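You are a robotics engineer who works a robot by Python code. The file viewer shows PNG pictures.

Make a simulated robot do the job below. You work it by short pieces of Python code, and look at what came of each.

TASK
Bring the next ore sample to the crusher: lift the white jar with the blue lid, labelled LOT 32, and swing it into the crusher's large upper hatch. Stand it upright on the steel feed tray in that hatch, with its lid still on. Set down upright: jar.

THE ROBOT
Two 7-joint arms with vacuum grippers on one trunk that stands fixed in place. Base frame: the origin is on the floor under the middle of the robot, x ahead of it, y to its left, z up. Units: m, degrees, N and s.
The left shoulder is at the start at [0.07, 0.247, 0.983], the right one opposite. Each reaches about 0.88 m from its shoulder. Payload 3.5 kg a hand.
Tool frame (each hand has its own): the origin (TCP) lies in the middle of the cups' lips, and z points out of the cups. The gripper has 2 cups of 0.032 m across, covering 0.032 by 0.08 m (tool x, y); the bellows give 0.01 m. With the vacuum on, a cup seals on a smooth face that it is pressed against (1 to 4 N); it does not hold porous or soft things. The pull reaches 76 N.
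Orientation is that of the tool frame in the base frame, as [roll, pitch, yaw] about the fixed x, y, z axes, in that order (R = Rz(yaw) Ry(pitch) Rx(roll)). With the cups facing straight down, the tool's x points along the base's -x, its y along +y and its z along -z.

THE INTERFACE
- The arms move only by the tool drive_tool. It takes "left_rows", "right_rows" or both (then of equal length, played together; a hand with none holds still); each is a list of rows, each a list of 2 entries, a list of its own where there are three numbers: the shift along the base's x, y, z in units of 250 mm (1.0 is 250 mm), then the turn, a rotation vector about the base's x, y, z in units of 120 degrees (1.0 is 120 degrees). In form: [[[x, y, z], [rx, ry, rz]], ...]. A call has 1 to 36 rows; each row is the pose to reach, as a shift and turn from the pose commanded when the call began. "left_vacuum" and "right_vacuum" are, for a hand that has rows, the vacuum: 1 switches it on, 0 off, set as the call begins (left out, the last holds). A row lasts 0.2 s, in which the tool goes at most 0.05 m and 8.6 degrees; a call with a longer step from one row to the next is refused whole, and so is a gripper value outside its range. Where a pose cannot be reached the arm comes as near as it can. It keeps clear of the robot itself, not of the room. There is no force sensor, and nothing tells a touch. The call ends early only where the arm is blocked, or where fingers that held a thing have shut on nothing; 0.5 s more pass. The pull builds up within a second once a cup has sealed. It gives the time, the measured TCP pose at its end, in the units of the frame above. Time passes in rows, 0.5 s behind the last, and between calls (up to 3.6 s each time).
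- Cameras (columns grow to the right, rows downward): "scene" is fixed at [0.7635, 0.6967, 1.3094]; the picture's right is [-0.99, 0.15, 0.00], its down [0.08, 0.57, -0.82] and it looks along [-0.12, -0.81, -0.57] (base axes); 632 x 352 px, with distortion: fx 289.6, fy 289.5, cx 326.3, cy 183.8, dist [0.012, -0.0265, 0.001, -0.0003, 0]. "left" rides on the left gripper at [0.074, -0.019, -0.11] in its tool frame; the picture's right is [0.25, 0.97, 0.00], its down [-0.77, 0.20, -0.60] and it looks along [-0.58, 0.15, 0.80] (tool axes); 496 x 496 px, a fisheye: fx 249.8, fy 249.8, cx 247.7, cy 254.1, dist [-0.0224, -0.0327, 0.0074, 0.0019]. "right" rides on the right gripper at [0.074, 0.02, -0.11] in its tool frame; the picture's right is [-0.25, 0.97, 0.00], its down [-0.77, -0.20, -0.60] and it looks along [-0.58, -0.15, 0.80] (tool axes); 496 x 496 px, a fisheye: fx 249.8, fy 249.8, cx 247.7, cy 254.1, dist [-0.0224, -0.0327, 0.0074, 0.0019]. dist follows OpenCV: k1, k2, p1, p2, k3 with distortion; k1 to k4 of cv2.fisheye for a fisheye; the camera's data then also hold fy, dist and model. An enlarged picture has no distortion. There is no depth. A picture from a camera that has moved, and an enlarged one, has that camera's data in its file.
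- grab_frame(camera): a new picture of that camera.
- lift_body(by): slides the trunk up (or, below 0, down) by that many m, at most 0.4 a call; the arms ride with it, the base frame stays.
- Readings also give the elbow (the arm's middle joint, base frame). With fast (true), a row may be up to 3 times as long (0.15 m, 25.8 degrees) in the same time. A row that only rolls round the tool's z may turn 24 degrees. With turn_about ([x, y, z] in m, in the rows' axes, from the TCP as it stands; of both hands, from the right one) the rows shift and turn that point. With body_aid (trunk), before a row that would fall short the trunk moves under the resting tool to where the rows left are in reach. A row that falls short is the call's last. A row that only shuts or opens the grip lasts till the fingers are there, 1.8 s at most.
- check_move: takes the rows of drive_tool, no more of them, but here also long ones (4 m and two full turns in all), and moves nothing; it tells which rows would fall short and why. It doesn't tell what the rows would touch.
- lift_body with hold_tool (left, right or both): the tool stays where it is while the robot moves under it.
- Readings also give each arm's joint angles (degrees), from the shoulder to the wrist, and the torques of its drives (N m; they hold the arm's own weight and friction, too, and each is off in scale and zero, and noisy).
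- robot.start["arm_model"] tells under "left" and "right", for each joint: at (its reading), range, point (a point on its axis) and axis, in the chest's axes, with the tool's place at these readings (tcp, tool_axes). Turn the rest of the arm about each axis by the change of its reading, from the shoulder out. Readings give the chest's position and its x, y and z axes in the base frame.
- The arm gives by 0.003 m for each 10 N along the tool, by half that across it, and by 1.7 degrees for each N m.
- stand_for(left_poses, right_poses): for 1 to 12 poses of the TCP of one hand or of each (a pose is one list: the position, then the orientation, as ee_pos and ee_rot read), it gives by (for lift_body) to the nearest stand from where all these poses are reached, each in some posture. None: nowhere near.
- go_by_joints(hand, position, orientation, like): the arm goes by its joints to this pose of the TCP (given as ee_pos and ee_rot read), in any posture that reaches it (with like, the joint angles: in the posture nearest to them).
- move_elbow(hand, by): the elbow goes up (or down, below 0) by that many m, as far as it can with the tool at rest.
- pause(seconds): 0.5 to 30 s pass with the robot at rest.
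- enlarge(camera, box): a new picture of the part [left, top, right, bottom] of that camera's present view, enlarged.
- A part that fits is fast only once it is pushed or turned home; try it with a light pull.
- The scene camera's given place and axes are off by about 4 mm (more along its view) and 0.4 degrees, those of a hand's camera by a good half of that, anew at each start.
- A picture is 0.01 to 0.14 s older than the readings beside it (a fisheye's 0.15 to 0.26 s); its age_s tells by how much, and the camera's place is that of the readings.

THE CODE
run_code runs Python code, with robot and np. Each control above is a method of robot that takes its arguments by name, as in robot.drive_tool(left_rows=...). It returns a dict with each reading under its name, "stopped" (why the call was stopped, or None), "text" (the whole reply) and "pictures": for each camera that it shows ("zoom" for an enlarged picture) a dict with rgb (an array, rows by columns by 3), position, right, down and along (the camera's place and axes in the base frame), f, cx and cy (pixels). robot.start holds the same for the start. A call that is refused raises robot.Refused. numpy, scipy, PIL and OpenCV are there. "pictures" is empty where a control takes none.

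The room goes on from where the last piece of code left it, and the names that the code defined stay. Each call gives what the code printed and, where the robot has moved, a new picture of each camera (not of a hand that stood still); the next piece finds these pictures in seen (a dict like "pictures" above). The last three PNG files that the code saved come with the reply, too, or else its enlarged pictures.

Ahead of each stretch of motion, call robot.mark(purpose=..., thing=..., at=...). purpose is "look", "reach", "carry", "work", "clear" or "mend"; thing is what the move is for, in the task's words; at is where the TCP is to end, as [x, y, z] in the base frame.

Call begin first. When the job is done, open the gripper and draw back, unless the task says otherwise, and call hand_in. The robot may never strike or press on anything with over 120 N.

Request:
begin()

```text
The code runs in /workdir/runs/start0.
clock: 0.0
left_ee_pos: [0.4989, 0.1901, 1.145]
left_ee_rot: [-179.9, 0.0, -179.8]
left_joint angles: [165.4, 1.7, 18.1, 80.1, 52.3, -83.8, -34.9]
left_joint torques: [12.95, 2.06, -0.05, -7.91, 0.06, 0.27, -0.05]
left_elbow: [0.1874, 0.2482, 1.3203]
right_ee_pos: [0.5583, -0.3201, 1.1864]
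right_ee_rot: [180.0, 0.0, -179.8]
right_joint angles: [155.9, 6.4, -4.2, 56.1, -29.7, -100.6, 22.7]
right_joint torques: [16.45, -3.04, 1.29, -7.03, -0.2, 0.16, 0.02]
right_elbow: [0.2472, -0.2895, 1.2966]
trunk travel left (down, up): [-0.479, 0.361]
chest position: [0.0014, -0.0191, 0.9852]
chest axes: [[1.0, 0.0002, -0.0001], [-0.0002, 0.9998, 0.0207], [0.0001, -0.0207, 0.9998]]
at 0 s; pictures: scene, right, left
```

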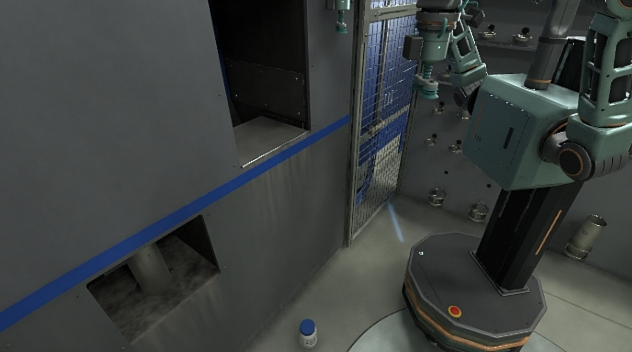

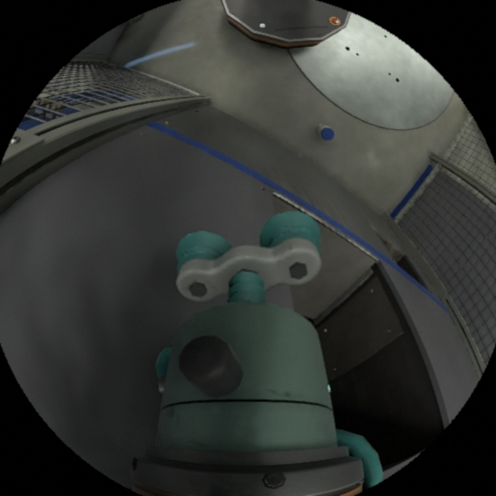

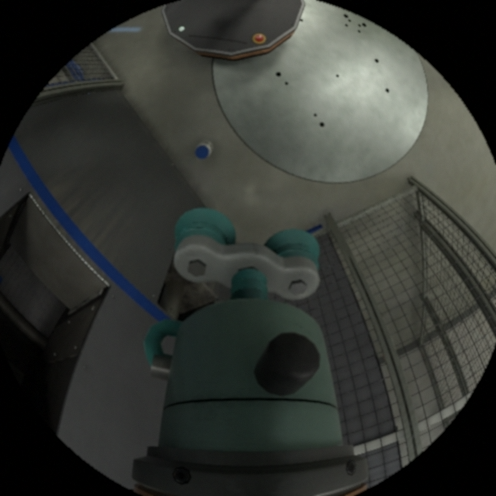

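```python
import pprint
s=robot.start
for k,v in s.items():
    if k=='pictures':
        for c,p in v.items():
            print(c,{kk:vv for kk,vv in p.items() if kk!='rgb'})
    else: print(k,v)
z1=robot.enlarge(camera='scene',box=[278,300,338,352])
z2=robot.enlarge(camera='scene',box=[200,50,340,190])
print({kk:vv for kk,vv in z1['pictures']['zoom'].items() if kk!='rgb'})
print({kk:vv for kk,vv in z2['pictures']['zoom'].items() if kk!='rgb'})
```

```text
stopped None
text clock: 0.0
left_ee_pos: [0.4989, 0.1901, 1.145]
left_ee_rot: [-179.9, 0.0, -179.8]
left_joint angles: [165.4, 1.7, 18.1, 80.1, 52.3, -83.8, -34.9]
left_joint torques: [12.95, 2.06, -0.05, -7.91, 0.06, 0.27, -0.05]
left_elbow: [0.1874, 0.2482, 1.3203]
right_ee_pos: [0.5583, -0.3201, 1.1864]
right_ee_rot: [180.0, 0.0, -179.8]
right_joint angles: [155.9, 6.4, -4.2, 56.1, -29.7, -100.6, 22.7]
right_joint torques: [16.45, -3.04, 1.29, -7.03, -0.2, 0.16, 0.02]
right_elbow: [0.2472, -0.2895, 1.2966]
trunk travel left (down, up): [-0.479, 0.361]
chest position: [0.0014, -0.0191, 0.9852]
chest axes: [[1.0, 0.0002, -0.0001], [-0.0002, 0.9998, 0.0207], [0.0001, -0.0207, 0.9998]]
clock 0.0
left_ee_pos [0.4989, 0.1901, 1.145]
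left_ee_rot [-179.9, 0.0, -179.8]
left_joint angles [165.4, 1.7, 18.1, 80.1, 52.3, -83.8, -34.9]
left_joint torques [12.95, 2.06, -0.05, -7.91, 0.06, 0.27, -0.05]
left_elbow [0.1874, 0.2482, 1.3203]
right_ee_pos [0.5583, -0.3201, 1.1864]
right_ee_rot [180.0, 0.0, -179.8]
right_joint angles [155.9, 6.4, -4.2, 56.1, -29.7, -100.6, 22.7]
right_joint torques [16.45, -3.04, 1.29, -7.03, -0.2, 0.16, 0.02]
right_elbow [0.2472, -0.2895, 1.2966]
trunk travel left (down, up) [-0.479, 0.361]
chest position [0.0014, -0.0191, 0.9852]
chest axes [[1.0, 0.0002, -0.0001], [-0.0002, 0.9998, 0.0207], [0.0001, -0.0207, 0.9998]]
scene {'position': array([0.7635, 0.6967, 1.3094]), 'right': array([-0.989 ,  0.1481,  0.    ]), 'down': array([ 0.0847,  0.5658, -0.8202]), 'along': array([-0.1215, -0.8112, -0.5721]), 'f': 289.6, 'cx': 326.3, 'cy': 183.8, 'fy': 289.5, 'dist': array([ 0.012 , -0.0265,  0.001 , -0.0003,  0.    ]), 'model': 'radial', 'age_s': 0.088}
right {'position': array([ 0.4855, -0.2999,  1.2964]), 'right': array([0.2511, 0.968 , 0.0012]), 'down': array([ 0.7711, -0.2008,  0.6042]), 'along': array([ 0.585 , -0.1508, -0.7969]), 'f': 249.8, 'cx': 247.7, 'cy': 254.1, 'fy': 249.8, 'dist': array([-0.0224, -0.0327,  0.0074,  0.0019]), 'model': 'fisheye', 'age_s': 0.201}
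left {'position': array([0.4249, 0.1695, 1.2542]), 'right': array([-0.2545,  0.9671,  0.0028]), 'down': array([0.772 , 0.2014, 0.6029]), 'along': array([ 0.5825,  0.1556, -0.7978]), 'f': 249.8, 'cx': 247.7, 'cy': 254.1, 'fy': 249.8, 'dist': array([-0.0224, -0.0327,  0.0074,  0.0019]), 'model': 'fisheye', 'age_s': 0.228}
arm_model {'left': {'at': [165.44, 1.66, 18.12, 80.12, 52.27, -83.77, -34.88], 'range': [[-66.0, 170.0], [-23.0, 147.0], [-147.0, 147.0], [2.0, 144.0], [-84.0, 84.0], [-115.0, 115.0], [-172.0, 172.0]], 'point': [[0.0699, 0.1945, -0.0062], [0.0699, 0.267, -0.0078], [0.0968, 0.2723, 0.0958], [0.1883, 0.2747, 0.3306], [0.4347, 0.2004, 0.3475], [0.498, 0.2443, 0.3372], [0.498, 0.242, 0.2823]], 'axis': [[0.0, -0.9998, 0.0207], [-0.9679, 0.0052, 0.2513], [-0.2512, -0.0491, -0.9667], [0.2941, 0.9476, -0.1246], [0.0893, 0.1025, 0.9907], [0.5726, -0.8192, 0.0331], [0.0003, 0.0406, 0.9992]], 'slides': [False, False, False, False, False, False, False], 'tcp': [0.498, 0.2366, 0.1474], 'tool_axes': [[-1.0, -0.0009, 0.0004], [-0.0009, 0.9992, -0.0406], [-0.0003, -0.0406, -0.9992]]}, 'right': {'at': [155.93, 6.37, -4.19, 56.12, -29.66, -100.59, 22.71], 'range': [[-66.0, 170.0], [-23.0, 147.0], [-147.0, 147.0], [2.0, 144.0], [-84.0, 84.0], [-115.0, 115.0], [-172.0, 172.0]], 'point': [[0.0699, -0.1538, 0.001], [0.0699, -0.2263, 0.0025], [0.1133, -0.2362, 0.1], [0.2428, -0.2618, 0.3146], [0.4883, -0.2931, 0.3873], [0.5587, -0.263, 0.4004], [0.5587, -0.2652, 0.3455]], 'axis': [[0.0, -0.9998, 0.0207], [0.9131, -0.0085, -0.4077], [0.4052, -0.0921, 0.9096], [0.1119, 0.9924, 0.0507], [0.1694, 0.0312, -0.9851], [0.3873, -0.9212, 0.0374], [0.0, -0.0406, -0.9992]], 'slides': [False, False, False, False, False, False, False], 'tcp': [0.5587, -0.2707, 0.2106], 'tool_axes': [[-1.0, -0.0013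, 0.0001], [-0.0013, 0.9992, -0.0406], [0.0, -0.0406, -0.9992]]}}
{'position': array([0.7635, 0.6967, 1.3094]), 'right': array([-0.989 ,  0.1481,  0.    ]), 'down': array([ 0.0847,  0.5658, -0.8202]), 'along': array([-0.1215, -0.8112, -0.5721]), 'f': 1962.2, 'cx': 439.5, 'cy': -785.7, 'age_s': 0.088}
{'position': array([0.7635, 0.6967, 1.3094]), 'right': array([-0.989 ,  0.1481,  0.    ]), 'down': array([ 0.0847,  0.5658, -0.8202]), 'along': array([-0.1215, -0.8112, -0.5721]), 'f': 725.7, 'cx': 456.9, 'cy': 335.6, 'age_s': 0.088}
at 0 s; pictures: 002_zoom.png, 003_zoom.png
```

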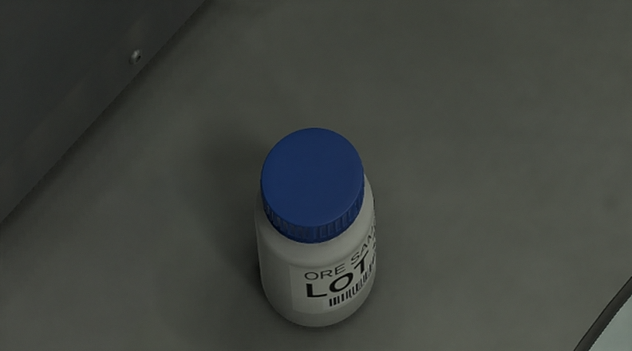

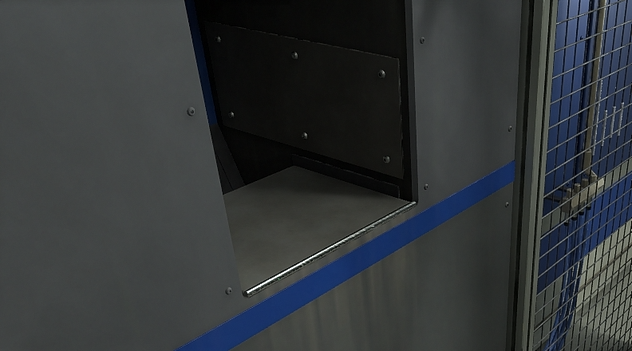

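```python
import cv2
from PIL import Image
def ray(p,u,v):
    m=p.get('model')
    fx=p['f'];fy=p.get('fy',fx)
    K=np.array([[fx,0,p['cx']],[0,fy,p['cy']],[0,0,1.]])
    pt=np.array([[[u,v]]],float)
    if m=='fisheye':
        xd=(u-p['cx'])/fx; yd=(v-p['cy'])/fy; td=np.hypot(xd,yd); k=p['dist']; t=td
        for i in range(50):
            t=td/(1+k[0]*t**2+k[1]*t**4+k[2]*t**6+k[3]*t**8)
        d=np.array([np.sin(t)*xd/td,np.sin(t)*yd/td,np.cos(t)])
    elif m=='radial':
        x,y=cv2.undistortPoints(pt,K,np.array(p['dist']))[0,0]; d=np.array([x,y,1])
    else:
        d=np.array([(u-p['cx'])/fx,(v-p['cy'])/fy,1])
    w=d[0]*np.array(p['right'])+d[1]*np.array(p['down'])+d[2]*np.array(p['along'])
    return np.array(p['position']),w/np.linalg.norm(w)
def proj(p,X):
    X=np.array(X,float)-p['position']
    x,y,z=X@p['right'],X@p['down'],X@p['along']
    m=p.get('model');fx=p['f'];fy=p.get('fy',fx)
    if m=='fisheye':
        r=np.hypot(x,y);t=np.arctan2(r,z);k=p['dist'];td=t*(1+k[0]*t**2+k[1]*t**4+k[2]*t**6+k[3]*t**8)
        return np.array([p['cx']+fx*td*x/r,p['cy']+fy*td*y/r]).T
    x=x/z;y=y/z
    if m=='radial':
        k=p['dist'];r2=x*x+y*y;c=1+k[0]*r2+k[1]*r2*r2+k[4]*r2**3
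        x,y=x*c+2*k[2]*x*y+k[3]*(r2+2*x*x),y*c+k[2]*(r2+2*y*y)+2*k[3]*x*y
    return np.array([p['cx']+fx*x,p['cy']+fy*y]).T
def tri(*rays):
    A=np.zeros((3,3));b=np.zeros(3)
    for o,d in rays:
        M=np.eye(3)-np.outer(d,d);A+=M;b+=M@o
    X=np.linalg.solve(A,b)
    return X,[float(np.linalg.norm(np.cross(X-o,d))) for o,d in rays]
def onz(r,z):
    o,d=r;return o+d*(z-o[2])/d[2]
def zoom(c,box,name=None,g=1.0):
    p=robot.enlarge(camera=c,box=box)['pictures']['zoom']
    if name: save(p,name,g)
    return p
def save(p,name,g=1.0,s=1):
    im=(255*(p['rgb']/255.)**g).astype(np.uint8)
    if s!=1: im=cv2.resize(im,None,fx=s,fy=s,interpolation=cv2.INTER_CUBIC)
    Image.fromarray(im).save(name)
P0=robot.start['pictures']
Zs=z1['pictures']['zoom'];Zh=z2['pictures']['zoom']
Zl=zoom('left',[163,110,243,190],'a.png',.8)
Zr=zoom('right',[286,92,366,172],'b.png',.8)
save(P0['scene'],'c.png',.7,2)
```

```text
at 0 s; pictures: a.png, b.png, c.png
```

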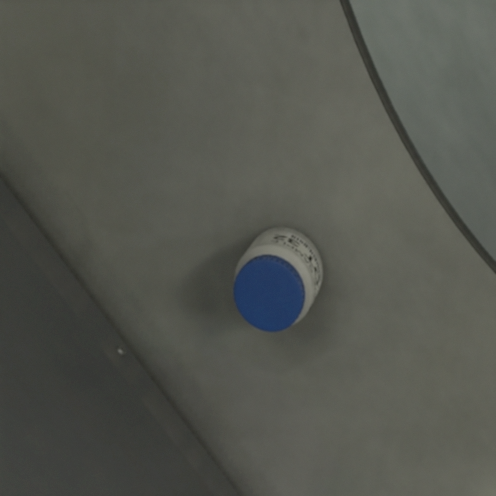

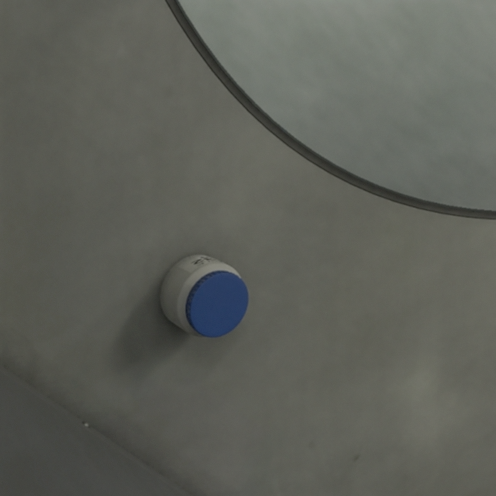

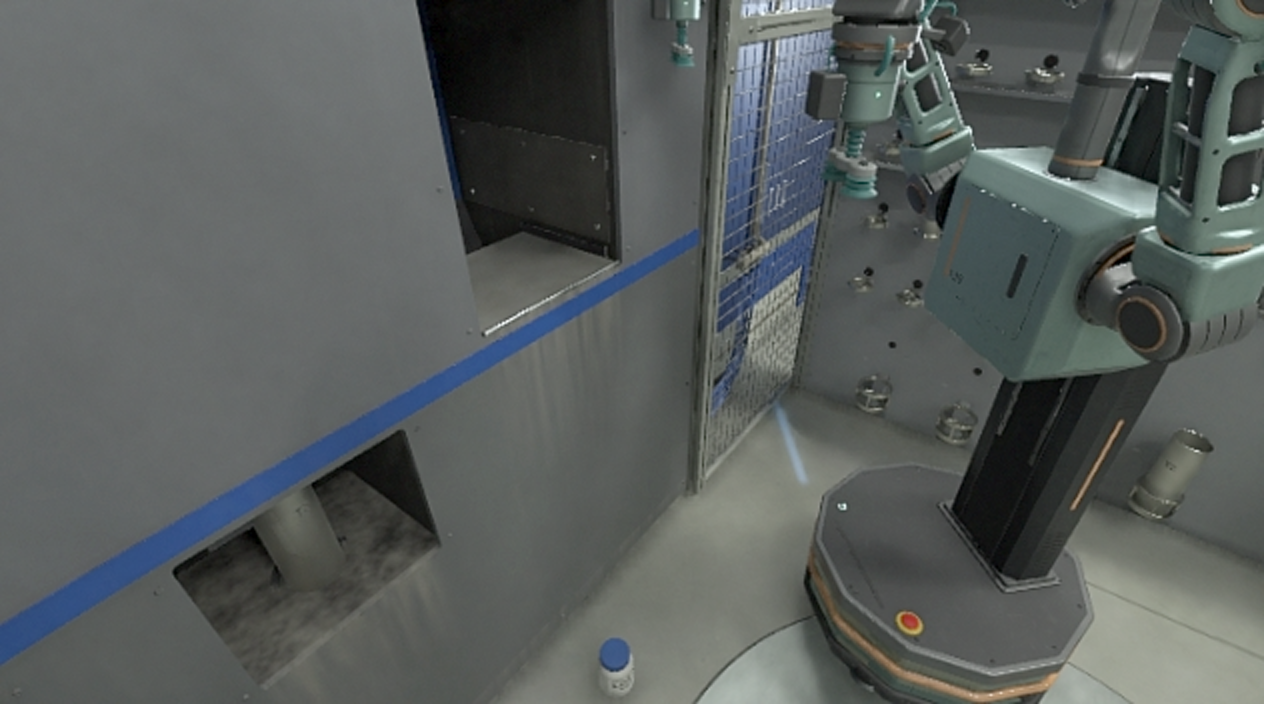

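```python
rs=ray(Zs,312,177);rl=ray(Zl,268.5,296);rr=ray(Zr,219,304)
print(tri(rs,rl,rr),tri(rs,rl),tri(rl,rr),tri(rs,rr))
X=tri(rs,rl,rr)[0]
print('lid d',np.linalg.norm(onz(ray(Zs,261,180),X[2])-onz(ray(Zs,363,175),X[2])))
print(onz(ray(Zs,318,327),0))
Hl=zoom('left',[0,180,170,350],'a.png',.6)
Hr=zoom('right',[255,170,425,340],'b.png',.6)
Hr2=zoom('right',[290,290,496,496],'c.png',.5)
```

```text
(array([0.7449763 , 0.03386641, 0.11579255]), [0.0023073219036360846, 0.006029864583413007, 0.005369319722848841]) (array([0.74169363, 0.03667784, 0.12120263]), [0.0033805610177218073, 0.0033805610177219743]) (array([0.7497188, 0.0362884, 0.0976483]), [0.004341932090547205, 0.0043419320905470305]) (array([0.74685486, 0.03191281, 0.11848447]), [0.0026501956579327826, 0.0026501956579328832])
lid d 0.06356790753511207
[0.74806026 0.06608818 0.        ]
at 0 s; pictures: a.png, b.png, c.png
```

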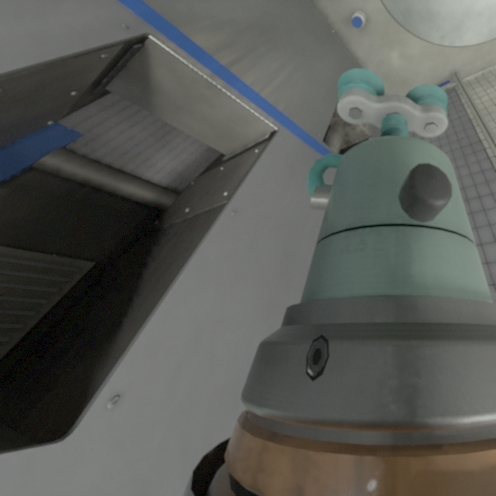

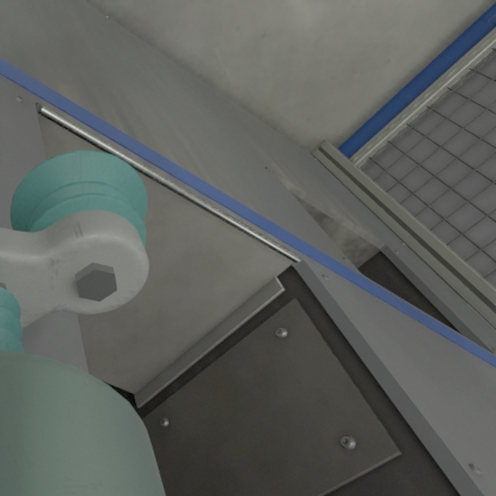

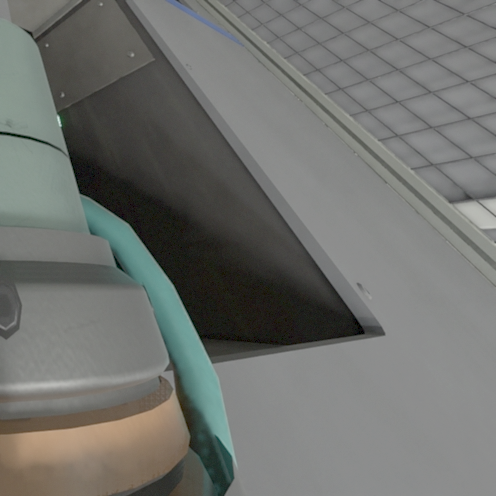

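```python
np.set_printoptions(precision=4,suppress=True)
A=tri(ray(Zh,415,203),ray(Hl,149,36),ray(Hr,41,110));print('right end of lip',A)
B=tri(ray(Zh,245,294),ray(Hl,275,129),ray(Hr,299,259));print('left end of lip',B)
C=tri(ray(Zh,294,166),ray(Hl,107,89));print('back right',C)
D=tri(ray(Hr,137,397),ray(Hl,222,155));print('back left',D)
T=tri(ray(Hr2,385,335),ray(Hl,70,437));print('top left',T)
Hl2=zoom('left',[10,185,125,310],'a.png',.6)
Zh2=zoom('scene',[225,105,320,175],'b.png',.6)
Zh3=zoom('scene',[190,0,330,100],'c.png',.5)
```

```text
right end of lip (array([ 0.6777, -0.3002,  0.8551]), [0.0015401370445992351, 0.0026709073444319644, 0.0030103642291072668])
left end of lip (array([ 0.9048, -0.0727,  0.8566]), [0.0024694238759930933, 0.0025460858761009978, 0.003165367566401292])
back right (array([ 0.8608, -0.4773,  0.853 ]), [0.000831680166510858, 0.0008316801665107914])
back left (array([ 1.0711, -0.2559,  0.8699]), [0.004929513191286696, 0.00492951319128667])
top left (array([ 0.911 , -0.0658,  1.3157]), [0.002222050029722443, 0.0022220500297225354])
at 0 s; pictures: a.png, b.png, c.png
```

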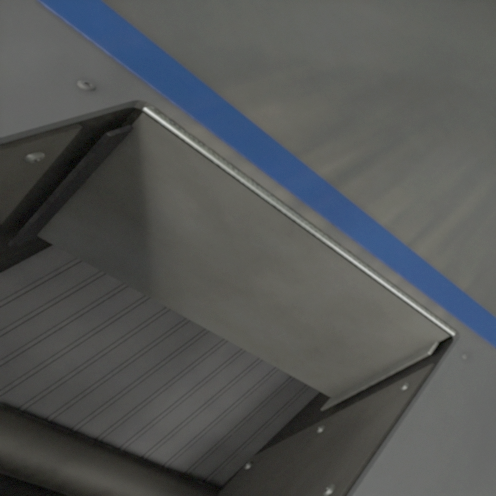

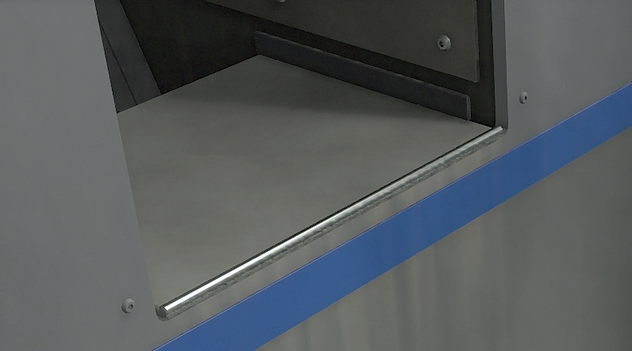

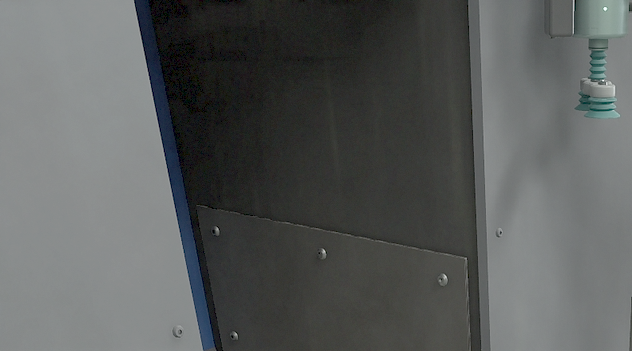

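```python
from scipy.spatial.transform import Rotation as Rot
AM=robot.start['arm_model']
def fk(hand,q,chest=None,axes=None):
    m=AM[hand]
    chest=np.array(robot.start['chest position'] if chest is None else chest)
    Cx=np.array(robot.start['chest axes'] if axes is None else axes).T
    R=np.eye(3);t=np.zeros(3);pts=[];axs=[]
    for i in range(7):
        a=np.array(m['axis'][i]);a/=np.linalg.norm(a);p=np.array(m['point'][i])
        pts.append(R@p+t);axs.append(R@a)
        Ri=Rot.from_rotvec(a*np.radians(q[i]-m['at'][i])).as_matrix()
        t=t+R@(p-Ri@p);R=R@Ri
    tcp=R@np.array(m['tcp'])+t;Rt=R@np.array(m['tool_axes']).T
    return Cx@tcp+chest,Cx@Rt,np.array(pts)@Cx.T+chest,np.array(axs)@Cx.T
for h in ['left','right']:
    p,R,pts,axs=fk(h,AM[h]['at']);print(p,R,pts,sep='\n')
    p,R,pts,axs=fk(h,[0,0,0,0,0,0,0]);print(p,R,pts,axs,sep='\n')
    for e in [2,5,10,15,20,30]:
        p,R,pts,axs=fk(h,[0,0,0,e,0,0,0]);print(e,np.linalg.norm(pts[5]-pts[1]))
def rpy(R): return Rot.from_matrix(R).as_euler('xyz',degrees=True)
for h in ['left','right']:
    for pose in [[0.745,0.034,0.118,180,0,180],[0.722,0.04,0.118,180,0,90],[0.722,0.026,0.118,180,0,90],[0.77,-0.29,0.98,180,0,180]]:
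        r=robot.stand_for(**{h+'_poses':[pose]});print(h,pose,r['text'])
```

```text
[0.4994 0.2145 1.1374]
[[-1.     -0.0011 -0.0004]
 [-0.0011  0.9998 -0.0199]
 [ 0.0005 -0.0199 -0.9998]]
[[0.0713 0.1755 0.983 ]
 [0.0712 0.248  0.9829]
 [0.0982 0.2512 1.0866]
 [0.1897 0.2487 1.3214]
 [0.4361 0.1742 1.3367]
 [0.4994 0.2183 1.3273]
 [0.4994 0.2171 1.2724]]
[0.0712 0.2481 0.1022]
[[-1.     -0.0002 -0.    ]
 [-0.0002  1.      0.0001]
 [ 0.0001  0.0001 -1.    ]]
[[0.0713 0.1755 0.983 ]
 [0.0712 0.248  0.9831]
 [0.0712 0.2481 0.8759]
 [0.0401 0.248  0.6259]
 [0.0712 0.248  0.3698]
 [0.0712 0.2481 0.2921]
 [0.0712 0.248  0.2372]]
[[ 0.0002 -1.     -0.    ]
 [ 1.      0.0002 -0.0001]
 [ 0.     -0.0001  1.    ]
 [-0.0002  1.      0.0002]
 [ 1.      0.0002 -0.0001]
 [ 0.0001 -1.     -0.0001]
 [ 0.     -0.0001  1.    ]]
2 0.6919849275642689
5 0.6930594999484249
10 0.6937958863817126
15 0.6932130642658594
20 0.6913121491950419
30 0.6835730872432325
[ 0.5602 -0.294   1.1901]
[[-1.     -0.0015 -0.0001]
 [-0.0015  0.9998 -0.0199]
 [ 0.0002 -0.0199 -0.9998]]
[[ 0.0713 -0.1729  0.983 ]
 [ 0.0713 -0.2454  0.983 ]
 [ 0.1148 -0.2573  1.0803]
 [ 0.2443 -0.2873  1.2943]
 [ 0.4898 -0.3201  1.3663]
 [ 0.5602 -0.2902  1.38  ]
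 [ 0.5602 -0.2913  1.3251]]
[ 0.0714 -0.2454  0.1021]
[[-1.     -0.0002  0.0001]
 [-0.0002  1.     -0.0001]
 [-0.     -0.0001 -1.    ]]
[[ 0.0713 -0.1729  0.983 ]
 [ 0.0713 -0.2454  0.983 ]
 [ 0.0714 -0.2454  0.8758]
 [ 0.0403 -0.2455  0.6258]
 [ 0.0713 -0.2454  0.3697]
 [ 0.0714 -0.2454  0.292 ]
 [ 0.0714 -0.2454  0.2371]]
[[ 0.0002 -1.     -0.    ]
 [-1.     -0.0003  0.    ]
 [ 0.0001  0.     -1.    ]
 [-0.0003  1.     -0.    ]
 [-1.     -0.0003 -0.    ]
 [ 0.0003 -1.      0.    ]
 [ 0.0001 -0.0001 -1.    ]]
2 0.691947984888605
5 0.6930205620776785
10 0.693753678341328
15 0.693167660415326
20 0.6912636299831245
30 0.6835186020643121
left [0.745, 0.034, 0.118, 180, 0, 180] by: None
left [0.722, 0.04, 0.118, 180, 0, 90] by: None
left [0.722, 0.026, 0.118, 180, 0, 90] by: None
left [0.77, -0.29, 0.98, 180, 0, 180] by: None
right [0.745, 0.034, 0.118, 180, 0, 180] by: None
right [0.722, 0.04, 0.118, 180, 0, 90] by: None
right [0.722, 0.026, 0.118, 180, 0, 90] by: None
right [0.77, -0.29, 0.98, 180, 0, 180] by: None
at 0 s; pictures: scene
```

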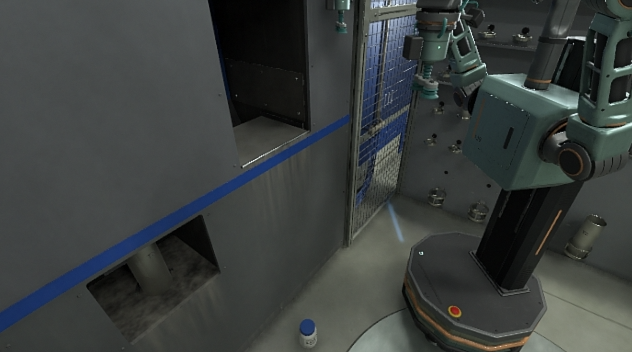

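```python
G=zoom('scene',[385,20,475,110],'a.png',.7)
print(proj(G,robot.start['left_ee_pos']),proj(G,fk('left',AM['left']['at'])[0]))
print(proj(Zh3,robot.start['right_ee_pos']),proj(Zh3,fk('right',AM['right']['at'])[0]))
J=zoom('scene',[290,314,326,352],'b.png',.7)
print({kk:vv for kk,vv in J.items() if kk!='rgb'})
Jl=zoom('left',[183,130,223,170],'c.png',.7)
```

```text
[302.8352 273.5405] [321.1781 305.8203]
[604.5034 104.113 ] [608.2664 103.3541]
{'position': array([0.7635, 0.6967, 1.3094]), 'right': array([-0.989 ,  0.1481,  0.    ]), 'down': array([ 0.0847,  0.5658, -0.8202]), 'along': array([-0.1215, -0.8112, -0.5721]), 'f': 2686.2, 'cx': 485.1, 'cy': -1205.1, 'age_s': 0.088}
at 0 s; pictures: a.png, b.png, c.png
```

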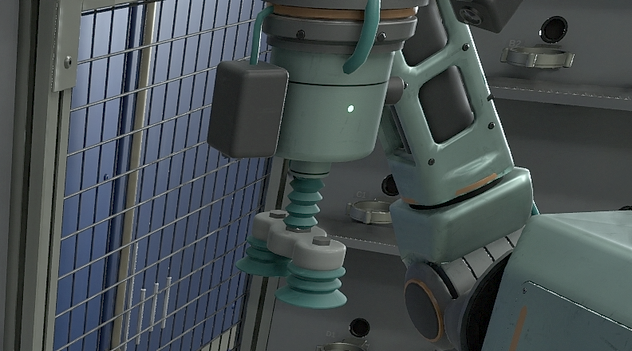

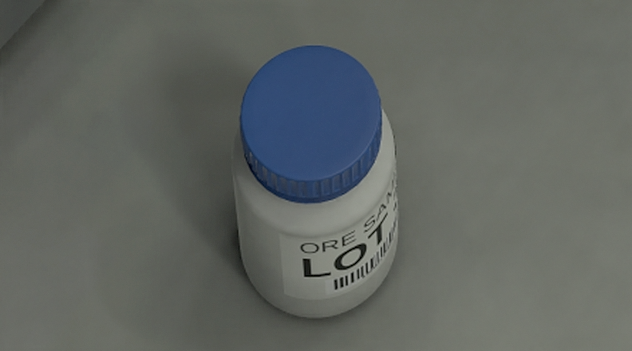

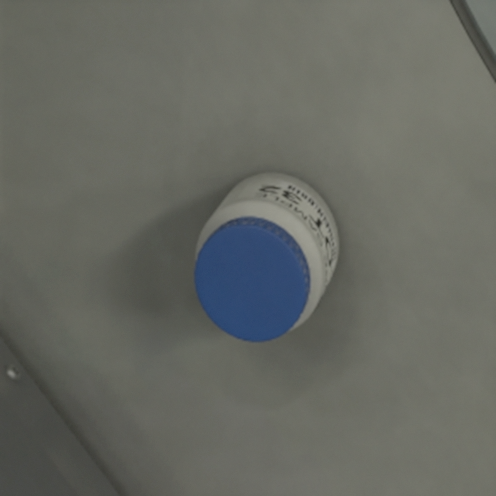

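```python
def fitlid(p,pts,z):
    P=np.array([onz(ray(p,*q),z)[:2] for q in pts])
    A_=np.c_[2*P,np.ones(len(P))];s=np.linalg.lstsq(A_,(P**2).sum(1),rcond=None)[0]
    return s[:2],np.sqrt(s[2]+s[:2]@s[:2])
pts=[(241,115),(312,45),(381,108),(310,180),(262,63),(360,62),(262,163),(362,158)]
for z in [.11,.12,.13]: print(z,fitlid(J,pts,z))
def overlay(p,circs,name,g=.7,s=2):
    im=(255*(p['rgb']/255.)**g).astype(np.uint8);im=cv2.resize(im,None,fx=s,fy=s,interpolation=cv2.INTER_CUBIC)
    for c,r in circs:
        a=np.linspace(0,2*np.pi,60);X=np.array(c)+r*np.c_[np.cos(a),np.sin(a),0*a]
        for u in proj(p,X): cv2.circle(im,(int((u[0]+.5)*s),int((u[1]+.5)*s)),1,(255,0,0),-1)
    Image.fromarray(im).save(name)
c,r=fitlid(J,pts,.12)
circs=[([*c,.12],r),([*c,.10],r),([*c,.085],.038),([*c,.004],.038)]
overlay(J,circs,'a.png')
Jr=zoom('right',[306,112,346,152]);overlay(Jr,circs,'b.png');overlay(Jl,circs,'c.png')
def toolR(az,tilt,roll):
    # tilt 0: down, 90: horizontal outward along az ; roll 0: tool x toward robot/down
    return (Rot.from_euler('z',az,degrees=True)*Rot.from_euler('y',180-tilt,degrees=True)*Rot.from_euler('z',roll,degrees=True)).as_matrix()
jc=np.array([0.745,0.034,0])
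for h,az in [('right',23),('left',-17)]:
    e=np.array([np.cos(np.radians(az)),np.sin(np.radians(az)),0])
    for tilt in [5,10,13,16,20,25]:
        R=toolR(az,tilt,90);y=R[:,1]*np.sign(R[:,1]@e)
        p=jc+[0,0,.118]-.024*y
        print(h,'top',tilt,robot.stand_for(**{h+'_poses':[[*p,*rpy(R)]]})['text'])
    for tilt,z in [(90,.048),(85,.05),(80,.05),(90,.065),(90,.085),(80,.085)]:
        R=toolR(az,tilt,90)
        p=jc+[0,0,z]-.034*e
        print(h,'side',tilt,z,robot.stand_for(**{h+'_poses':[[*p,*rpy(R)]]})['text'])
```

```text
0.11 (array([0.744 , 0.0272]), np.float64(0.03214530224823534))
0.12 (array([0.7442, 0.0327]), np.float64(0.03187729072376106))
0.13 (array([0.7443, 0.0383]), np.float64(0.03160927919924812))
right top 5 by: None
right top 10 by: None
right top 13 by: None
right top 16 by: None
right top 20 by: None
right top 25 by: None
right side 90 0.048 by: None
right side 85 0.05 by: None
right side 80 0.05 by: None
right side 90 0.065 by: None
right side 90 0.085 by: None
right side 80 0.085 by: None
left top 5 by: None
left top 10 by: None
left top 13 by: None
left top 16 by: None
left top 20 by: None
left top 25 by: None
left side 90 0.048 by: None
left side 85 0.05 by: None
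left side 80 0.05 by: None
left side 90 0.065 by: None
left side 90 0.085 by: None
left side 80 0.085 by: None
at 0 s; pictures: scene, a.png, b.png, c.png
```

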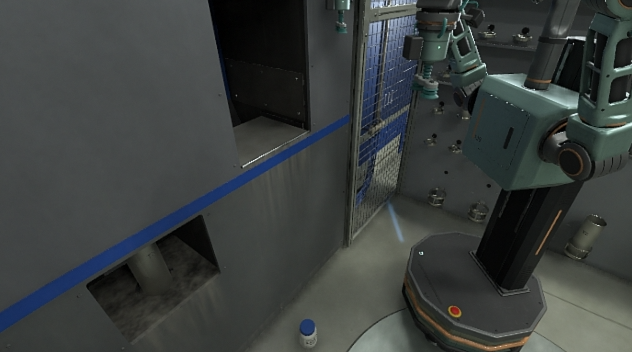

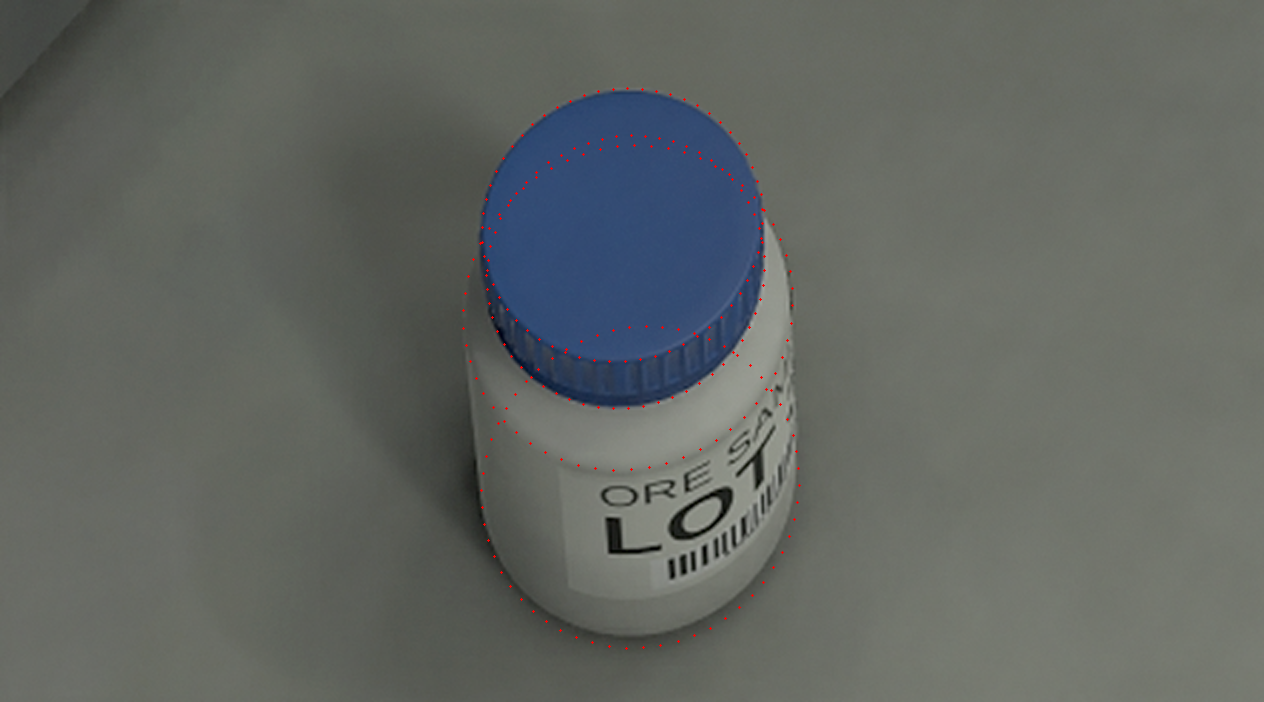

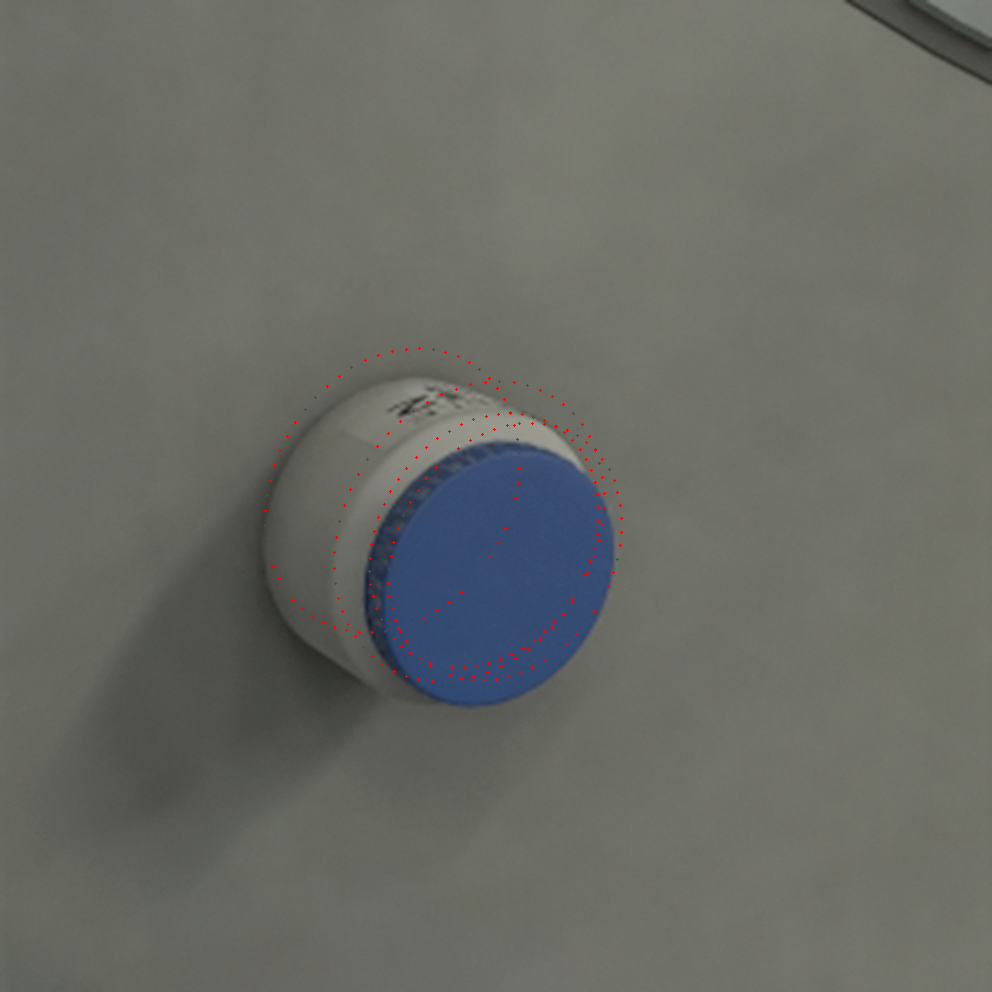

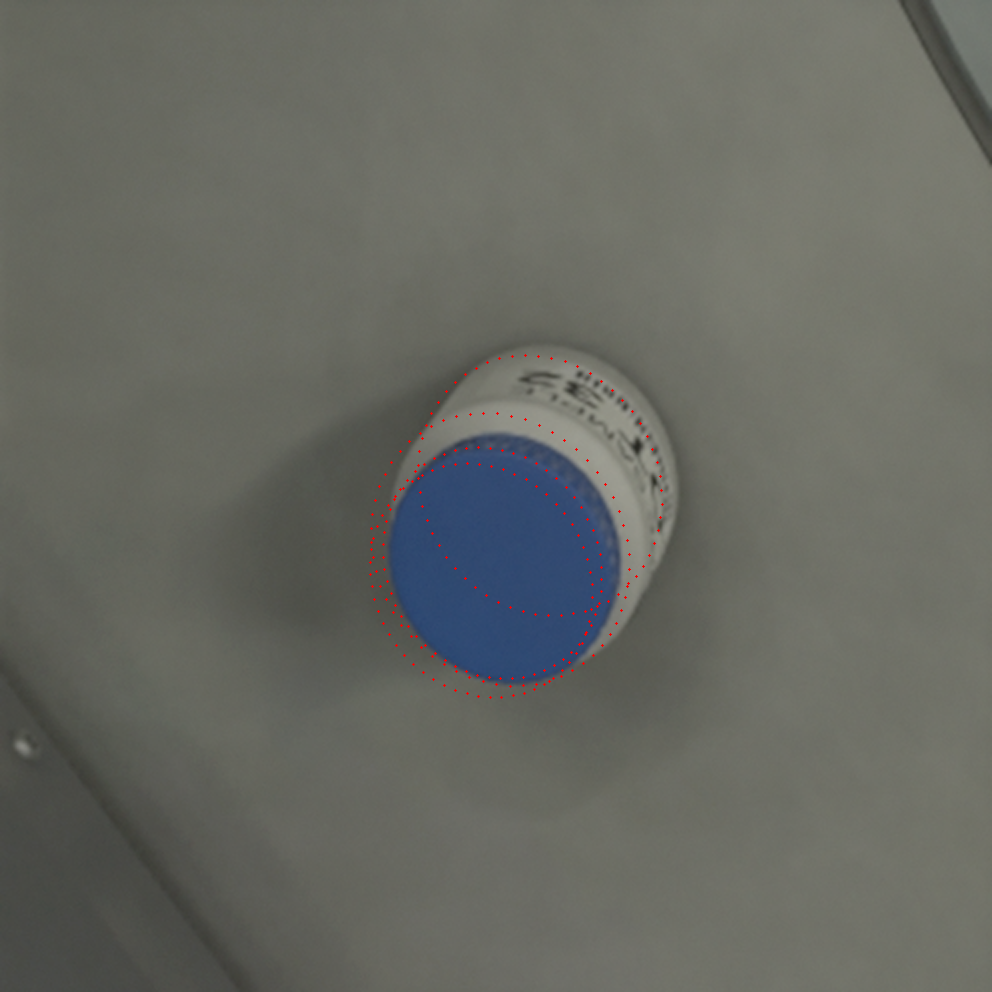

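```python
import time
def sf(h,p,R):
    return robot.stand_for(**{h+'_poses':[[float(x) for x in [*p,*rpy(R)]]]})
t=time.time()
print(sf('right',[0.55,-0.3,1.18],toolR(0,0,0)).keys())
for h,y in [('right',-.25)]:
    for z in [0.98,0.4,0.2,0.118]:
        print(h,z,[(x,sf(h,[x,y,z],toolR(0,0,0))['by']) for x in [.5,.6,.65,.7,.72,.74,.76]])
for h,az in [('right',23),('left',-17)]:
    for tilt in [30,45,60,75]:
        print(h,tilt,[sf(h,[.72,.034,.12],toolR(az,tilt,r))['by'] for r in [0,90]])
print(time.time()-t)
```

```text
dict_keys(['stopped', 'text', 'by', 'pictures'])
right 0.98 [(0.5, 0.0), (0.6, 0.1), (0.65, 0.2), (0.7, 0.2), (0.72, 0.1), (0.74, None), (0.76, None)]
right 0.4 [(0.5, -0.1), (0.6, -0.3), (0.65, -0.4), (0.7, -0.4), (0.72, -0.4), (0.74, None), (0.76, None)]
right 0.2 [(0.5, -0.3), (0.6, -0.4), (0.65, -0.4), (0.7, -0.4), (0.72, None), (0.74, None), (0.76, None)]
right 0.118 [(0.5, -0.4), (0.6, -0.4), (0.65, -0.4), (0.7, None), (0.72, None), (0.74, None), (0.76, None)]
right 30 [None, None]
right 45 [None, None]
right 60 [-0.4, -0.4]
right 75 [None, None]
left 30 [None, None]
left 45 [-0.4, -0.4]
left 60 [-0.4, -0.4]
left 75 [-0.4, -0.4]
4.549396753311157
at 0 s; pictures: scene
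```

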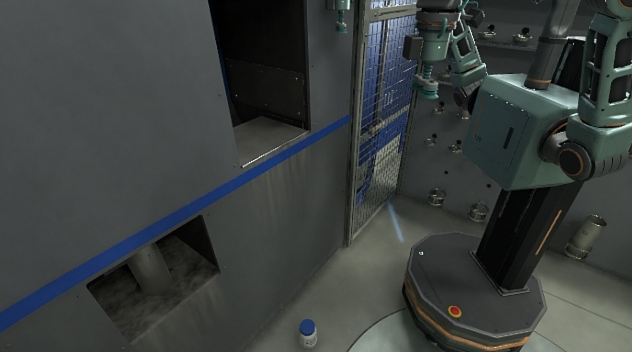

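```python
st=robot.start
def pose(r,h): return np.array(r[h+'_ee_pos']),Rot.from_euler('xyz',r[h+'_ee_rot'],degrees=True).as_matrix()
def row(p0,R0,p,R): return [((np.array(p)-p0)/.25).tolist(),(Rot.from_matrix(R@R0.T).as_rotvec(degrees=True)/120).tolist()]
p0,R0=pose(st,'right')
for x in [.70,.72,.73,.74,.75,.76,.77,.79]:
    r=robot.check_move(right_rows=[row(p0,R0,[x,-.266,.79],R0)]);print(x,r['text'])
print(r.keys())
```

```text
0.7 every row is in reach
0.72 every row is in reach
0.73 every row is in reach
0.74 every row is in reach
0.75 every row is in reach
0.76 every row is in reach
0.77 right hand would fall short: row 1 (row 1: the arm is stretched; short by 0.012 m and 0.0 degrees; no clear posture reaches the last pose from here; it does with the tool turned by [21.0, -21.0, 0.0] degrees about the base axes; with body_aid the robot looks for a place from which the rows are in reach)
0.79 right hand would fall short: row 1 (row 1: the arm is stretched; short by 0.053 m and 0.0 degrees; no clear posture reaches the last pose from here; it does with the tool turned by [0.0, -30.0, 0.0] degrees about the base axes; with body_aid the robot looks for a place from which the rows are in reach)
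dict_keys(['stopped', 'text', 'right hand would fall short', 'pictures'])
at 0 s; pictures: scene
```

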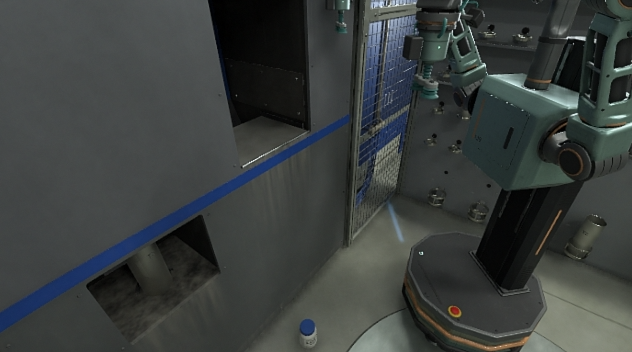

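```python
Bs=zoom('scene',[390,220,560,352],'a.png',.6)
Br=zoom('right',[215,0,360,80],'b.png',.6)
Bl=zoom('left',[155,0,315,90],'c.png',.6)
```

```text
at 0 s; pictures: a.png, b.png, c.png
```

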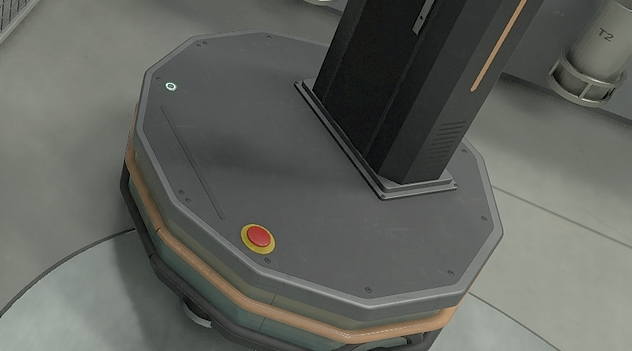

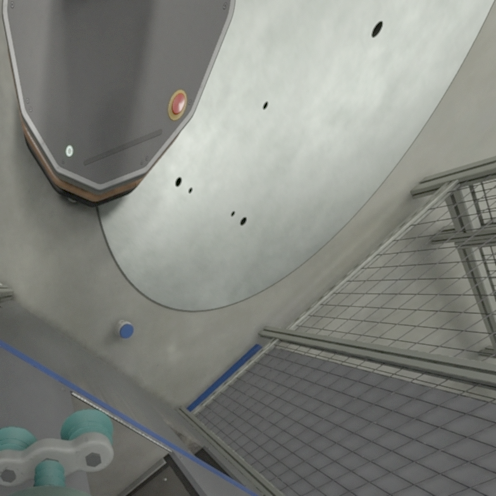

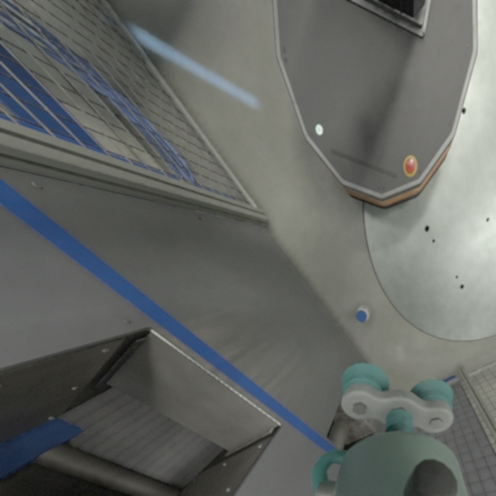

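```python
led=tri(ray(Bs,171,87),ray(Br,69,151),ray(Bl,319,129.5));print('led',led)
es=tri(ray(Bs,258,239),ray(Br,177,105),ray(Bl,410,166));print('estop',es)
for q in [(196,35),(146,69),(135,128),(171,203),(256,277),(365,308)]:
    print(onz(ray(Bs,*q),led[0][2]))
print('plate')
for q in [(0,316),(60,265),(135,231)]: print(onz(ray(Bs,*q),0.005))
for q in [(98,210),(110,255),(140,292),(195,311),(260,292)]: print(onz(ray(Br,*q),0.005))
# gripper size
def rad(G,u,v,c):
    o,d=ray(G,u,v);n=np.cross(d,[0,0,1]);n/=np.linalg.norm(n)
    t=((np.array(c)-o)[:2]@d[:2])/(d[:2]@d[:2])
    return float((np.array(c)-o)@n),float((o+t*d)[2]-c[2])
for q in [(289,281),(280,140),(380,135),(266,25),(417,30),(208,140),(215,70),(405,92),(535,5),(460,10)]:
    print(q,rad(G,*q,st['left_ee_pos']))
up=np.array([0,-0.0207,1.])
az=23;e=np.array([np.cos(np.radians(az)),np.sin(np.radians(az)),0])
for tilt in [90,85,82,80]:
    R=toolR(az,tilt,90);p=jc+[0,0,.045]-.03*e+.479*up
    print(tilt,R[:,1],robot.check_move(right_rows=[row(p0,R0,p-.06*e+[0,0,.06],R),row(p0,R0,p,R)])['text'])
```

```text
led (array([ 0.1768, -0.1602,  0.255 ]), [0.004187563067385872, 0.0032584770365862857, 0.007048564627925023])
estop (array([0.1781, 0.1451, 0.2668]), [0.003437234959928202, 0.004835877191433797, 0.007723890341019259])
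[ 0.0767 -0.2815  0.255 ]
[ 0.2077 -0.2114  0.255 ]
[ 0.2786 -0.0856  0.255 ]
[0.2771 0.0598 0.255 ]
[0.2059 0.1901 0.255 ]
[0.0792 0.2535 0.255 ]
plate
[0.537  0.0691 0.005 ]
[ 0.4099 -0.0027  0.005 ]
[ 0.2523 -0.0458  0.005 ]
[ 0.2845 -0.0393  0.005 ]
[ 0.4386 -0.0022  0.005 ]
[0.615  0.1318 0.005 ]
[0.7701 0.4108 0.005 ]
[0.7659 0.7135 0.005 ]
(289, 281) (0.005645704175417064, -0.004131171710967996)
(280, 140) (0.021154094730347347, 0.058425708302154655)
(380, 135) (-0.020794307345908435, 0.06313310726044818)
(266, 25) (0.035272771967565085, 0.10417971755752764)
(417, 30) (-0.026174708776380114, 0.10442371916142146)
(208, 140) (0.05288532440855997, 0.057182711151567034)
(215, 70) (0.0540965926421169, 0.08614393865890246)
(405, 92) (-0.027018408153252113, 0.08082382740035299)
(535, 5) (-0.06797573739685248, 0.11550764638278332)
(460, 10) (-0.04084873174070614, 0.11240830232318189)
90 [-0.  0.  1.] every row is in reach
85 [0.0802 0.0341 0.9962] every row is in reach
82 [0.1281 0.0544 0.9903] every row is in reach
80 [0.1598 0.0678 0.9848] every row is in reach
at 0 s; pictures: scene
```

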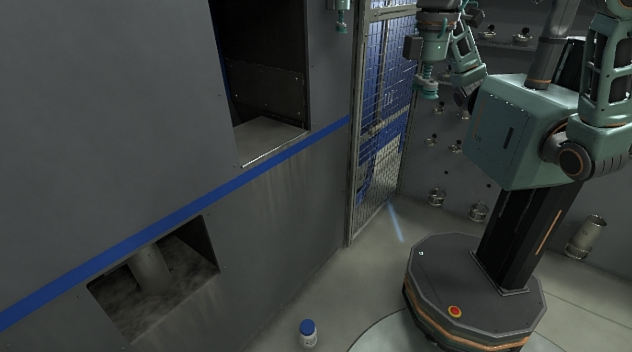

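```python
from scipy.optimize import least_squares
RX=Rot.from_euler('x',0.0207).as_matrix()
def fk2(q,lift=0,h='right'):
    p,R,pts,axs=fk(h,q)
    o=np.array([0,0,lift])
    return RX@(p+o),RX@R,(pts+o)@RX.T
rng=np.array(AM['right']['range'])
def ik(p,R,q0,lift=0):
    def f(q):
        pp,RR,_=fk2(q,lift)
        return np.r_[(pp-p)*1000,Rot.from_matrix(RR@R.T).as_rotvec(degrees=True)*3,(q-q0)*.02]
    s=least_squares(f,np.clip(q0,rng[:,0]+.01,rng[:,1]-.01),bounds=(rng[:,0],rng[:,1]));return s.x,np.linalg.norm(s.fun[:6])
def ease(n,a=.25):
    t=np.arange(1,n+1)/n;v=1/(1-a)
    return np.where(t<a,v*t*t/(2*a),np.where(t>1-a,1-v*(1-t)**2/(2*a),v*(t-a/2)))
LIFT=-.475
pg=jc+[0,0,.045]-.0375*e
pre=pg-.07*e+[0,0,.08]
p1=pre-LIFT*up
path=[(p0+(p1-p0)*s,toolR(.2+22.8*s,86*s,90*s)) for s in ease(24)]
q=np.array(st['right_joint angles'])
for p,R in path:
    q,err=ik(p,R,q);print(p,q.round(0),round(err,2))
for p in [pre,pg,pg+.012*e]:
    q,err=ik(p,toolR(23,86,90),q,LIFT);print(p,q.round(0),round(err,2),fk2(q,LIFT)[2][[3,5]].ravel())
tc=np.array([.87,-.262,.9])
for a in [-15,-30,-45]:
    ee=np.array([np.cos(np.radians(a)),np.sin(np.radians(a)),0])
    for L in [0,-.075]:
        qq,err=ik(tc-.035*ee,toolR(a,86,90),np.array([110,0,0,60,0,40,-90.]),L);print(a,L,qq.round(0),round(err,2),fk2(qq,L)[2][[3,5]].ravel())
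rows1=[row(p0,R0,p,R) for p,R in path]
print(robot.check_move(right_rows=rows1)['text'])
```

```text
[ 0.5587 -0.3187  1.1837] [ 157.    6.   -5.   57.  -30. -100.   23.] 0.0
[ 0.5599 -0.3145  1.1755] [157.   5.  -6.  60. -31. -96.  24.] 0.0
[ 0.562  -0.3075  1.162 ] [159.   3.  -9.  65. -31. -90.  25.] 0.0
[ 0.5648 -0.2977  1.143 ] [161.   0. -11.  71. -31. -82.  26.] 0.0
[ 0.5685 -0.2851  1.1185] [162.  -3. -14.  78. -30. -73.  26.] 0.0
[ 0.5729 -0.2697  1.0887] [163.  -7. -14.  86. -28. -62.  27.] 0.0
[ 0.5778 -0.2529  1.0561] [164. -10. -14.  94. -26. -50.  29.] 0.0
[ 0.5827 -0.2361  1.0235] [164. -12. -12. 100. -24. -39.  32.] 0.0
[ 0.5875 -0.2193  0.9909] [163. -14. -10. 106. -22. -27.  36.] 0.0
[ 0.5924 -0.2026  0.9584] [161. -15.  -8. 111. -20. -16.  40.] 0.0
[ 0.5973 -0.1858  0.9258] [158. -16.  -5. 114. -18.  -4.  44.] 0.0
[ 0.6022 -0.169   0.8932] [154. -17.  -3. 117. -16.   7.  49.] 0.0
[ 0.607  -0.1522  0.8606] [149. -18.  -1. 118. -14.  19.  54.] 0.0
[ 0.6119 -0.1354  0.828 ] [143. -19.   1. 119. -11.  30.  59.] 0.0
[ 0.6168 -0.1186  0.7955] [137. -20.   2. 117.  -8.  40.  65.] 0.0
[ 0.6217 -0.1018  0.7629] [129. -20.   4. 115.  -3.  49.  70.] 0.0
[ 0.6265 -0.085   0.7303] [121. -19.   7. 111.   0.  58.  73.] 0.0
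[ 0.6314 -0.0682  0.6977] [113. -18.   7. 105.   0.  65.  74.] 0.0
[ 0.6359 -0.0528  0.6679] [106. -18.   6.  99.  -2.  70.  76.] 0.0
[ 0.6395 -0.0402  0.6434] [100. -19.   4.  93.  -4.  73.  77.] 0.0
[ 0.6424 -0.0304  0.6244] [ 95. -20.   2.  88.  -6.  75.  79.] 0.0
[ 0.6444 -0.0234  0.6109] [ 91. -21.   0.  84.  -7.  77.  80.] 0.0
[ 0.6456 -0.0192  0.6027] [ 89. -21.  -0.  81.  -8.  77.  81.] 0.0
[ 0.646  -0.0178  0.6   ] [ 88. -21.  -1.  80.  -8.  77.  81.] 0.0
[ 0.646 -0.008  0.125] [ 88. -21.  -1.  80.  -8.  77.  81.] 0.0 [ 0.4034 -0.1266  0.4628  0.4716 -0.0821  0.1383]
[0.7105 0.0193 0.045 ] [ 65. -19.  -6.  38.  -6.  57.  82.] 0.02 [ 0.3657 -0.1408  0.3334  0.536  -0.0547  0.0583]
[0.7215 0.024  0.045 ] [ 62. -18.  -7.  30.  -5.  52.  82.] 0.0 [ 0.3569 -0.1426  0.318   0.5471 -0.05    0.0583]
-15 0 [ 80.  30.  93.  74.  -9.  59. -10.] 0.03 [ 0.393  -0.4138  0.9214  0.6532 -0.2039  0.9132]
-15 -0.075 [ 82.  29. 105.  75.  -1.  61. -14.] 0.03 [ 0.3955 -0.412   0.8621  0.6532 -0.2039  0.9132]
-30 0 [ 77.  18.  97.  61. -29.  71. -29.] 0.02 [ 0.4125 -0.3445  0.9004  0.6756 -0.1497  0.9132]
-30 -0.075 [ 80.  18. 104.  63. -26.  72. -35.] 0.02 [ 0.4171 -0.3433  0.8505  0.6756 -0.1497  0.9132]
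-45 0 [  81.  -23. -146.   17.  -54.  -26. -116.] 0.13 [ 0.4066 -0.1415  0.9503  0.7114 -0.1031  0.9133]
-45 -0.075 [  94.  -19. -134.    2.  -57.  -34. -119.] 0.11 [ 0.4144 -0.1718  0.9515  0.7114 -0.1032  0.9133]
every row is in reach
at 0 s; pictures: scene
```

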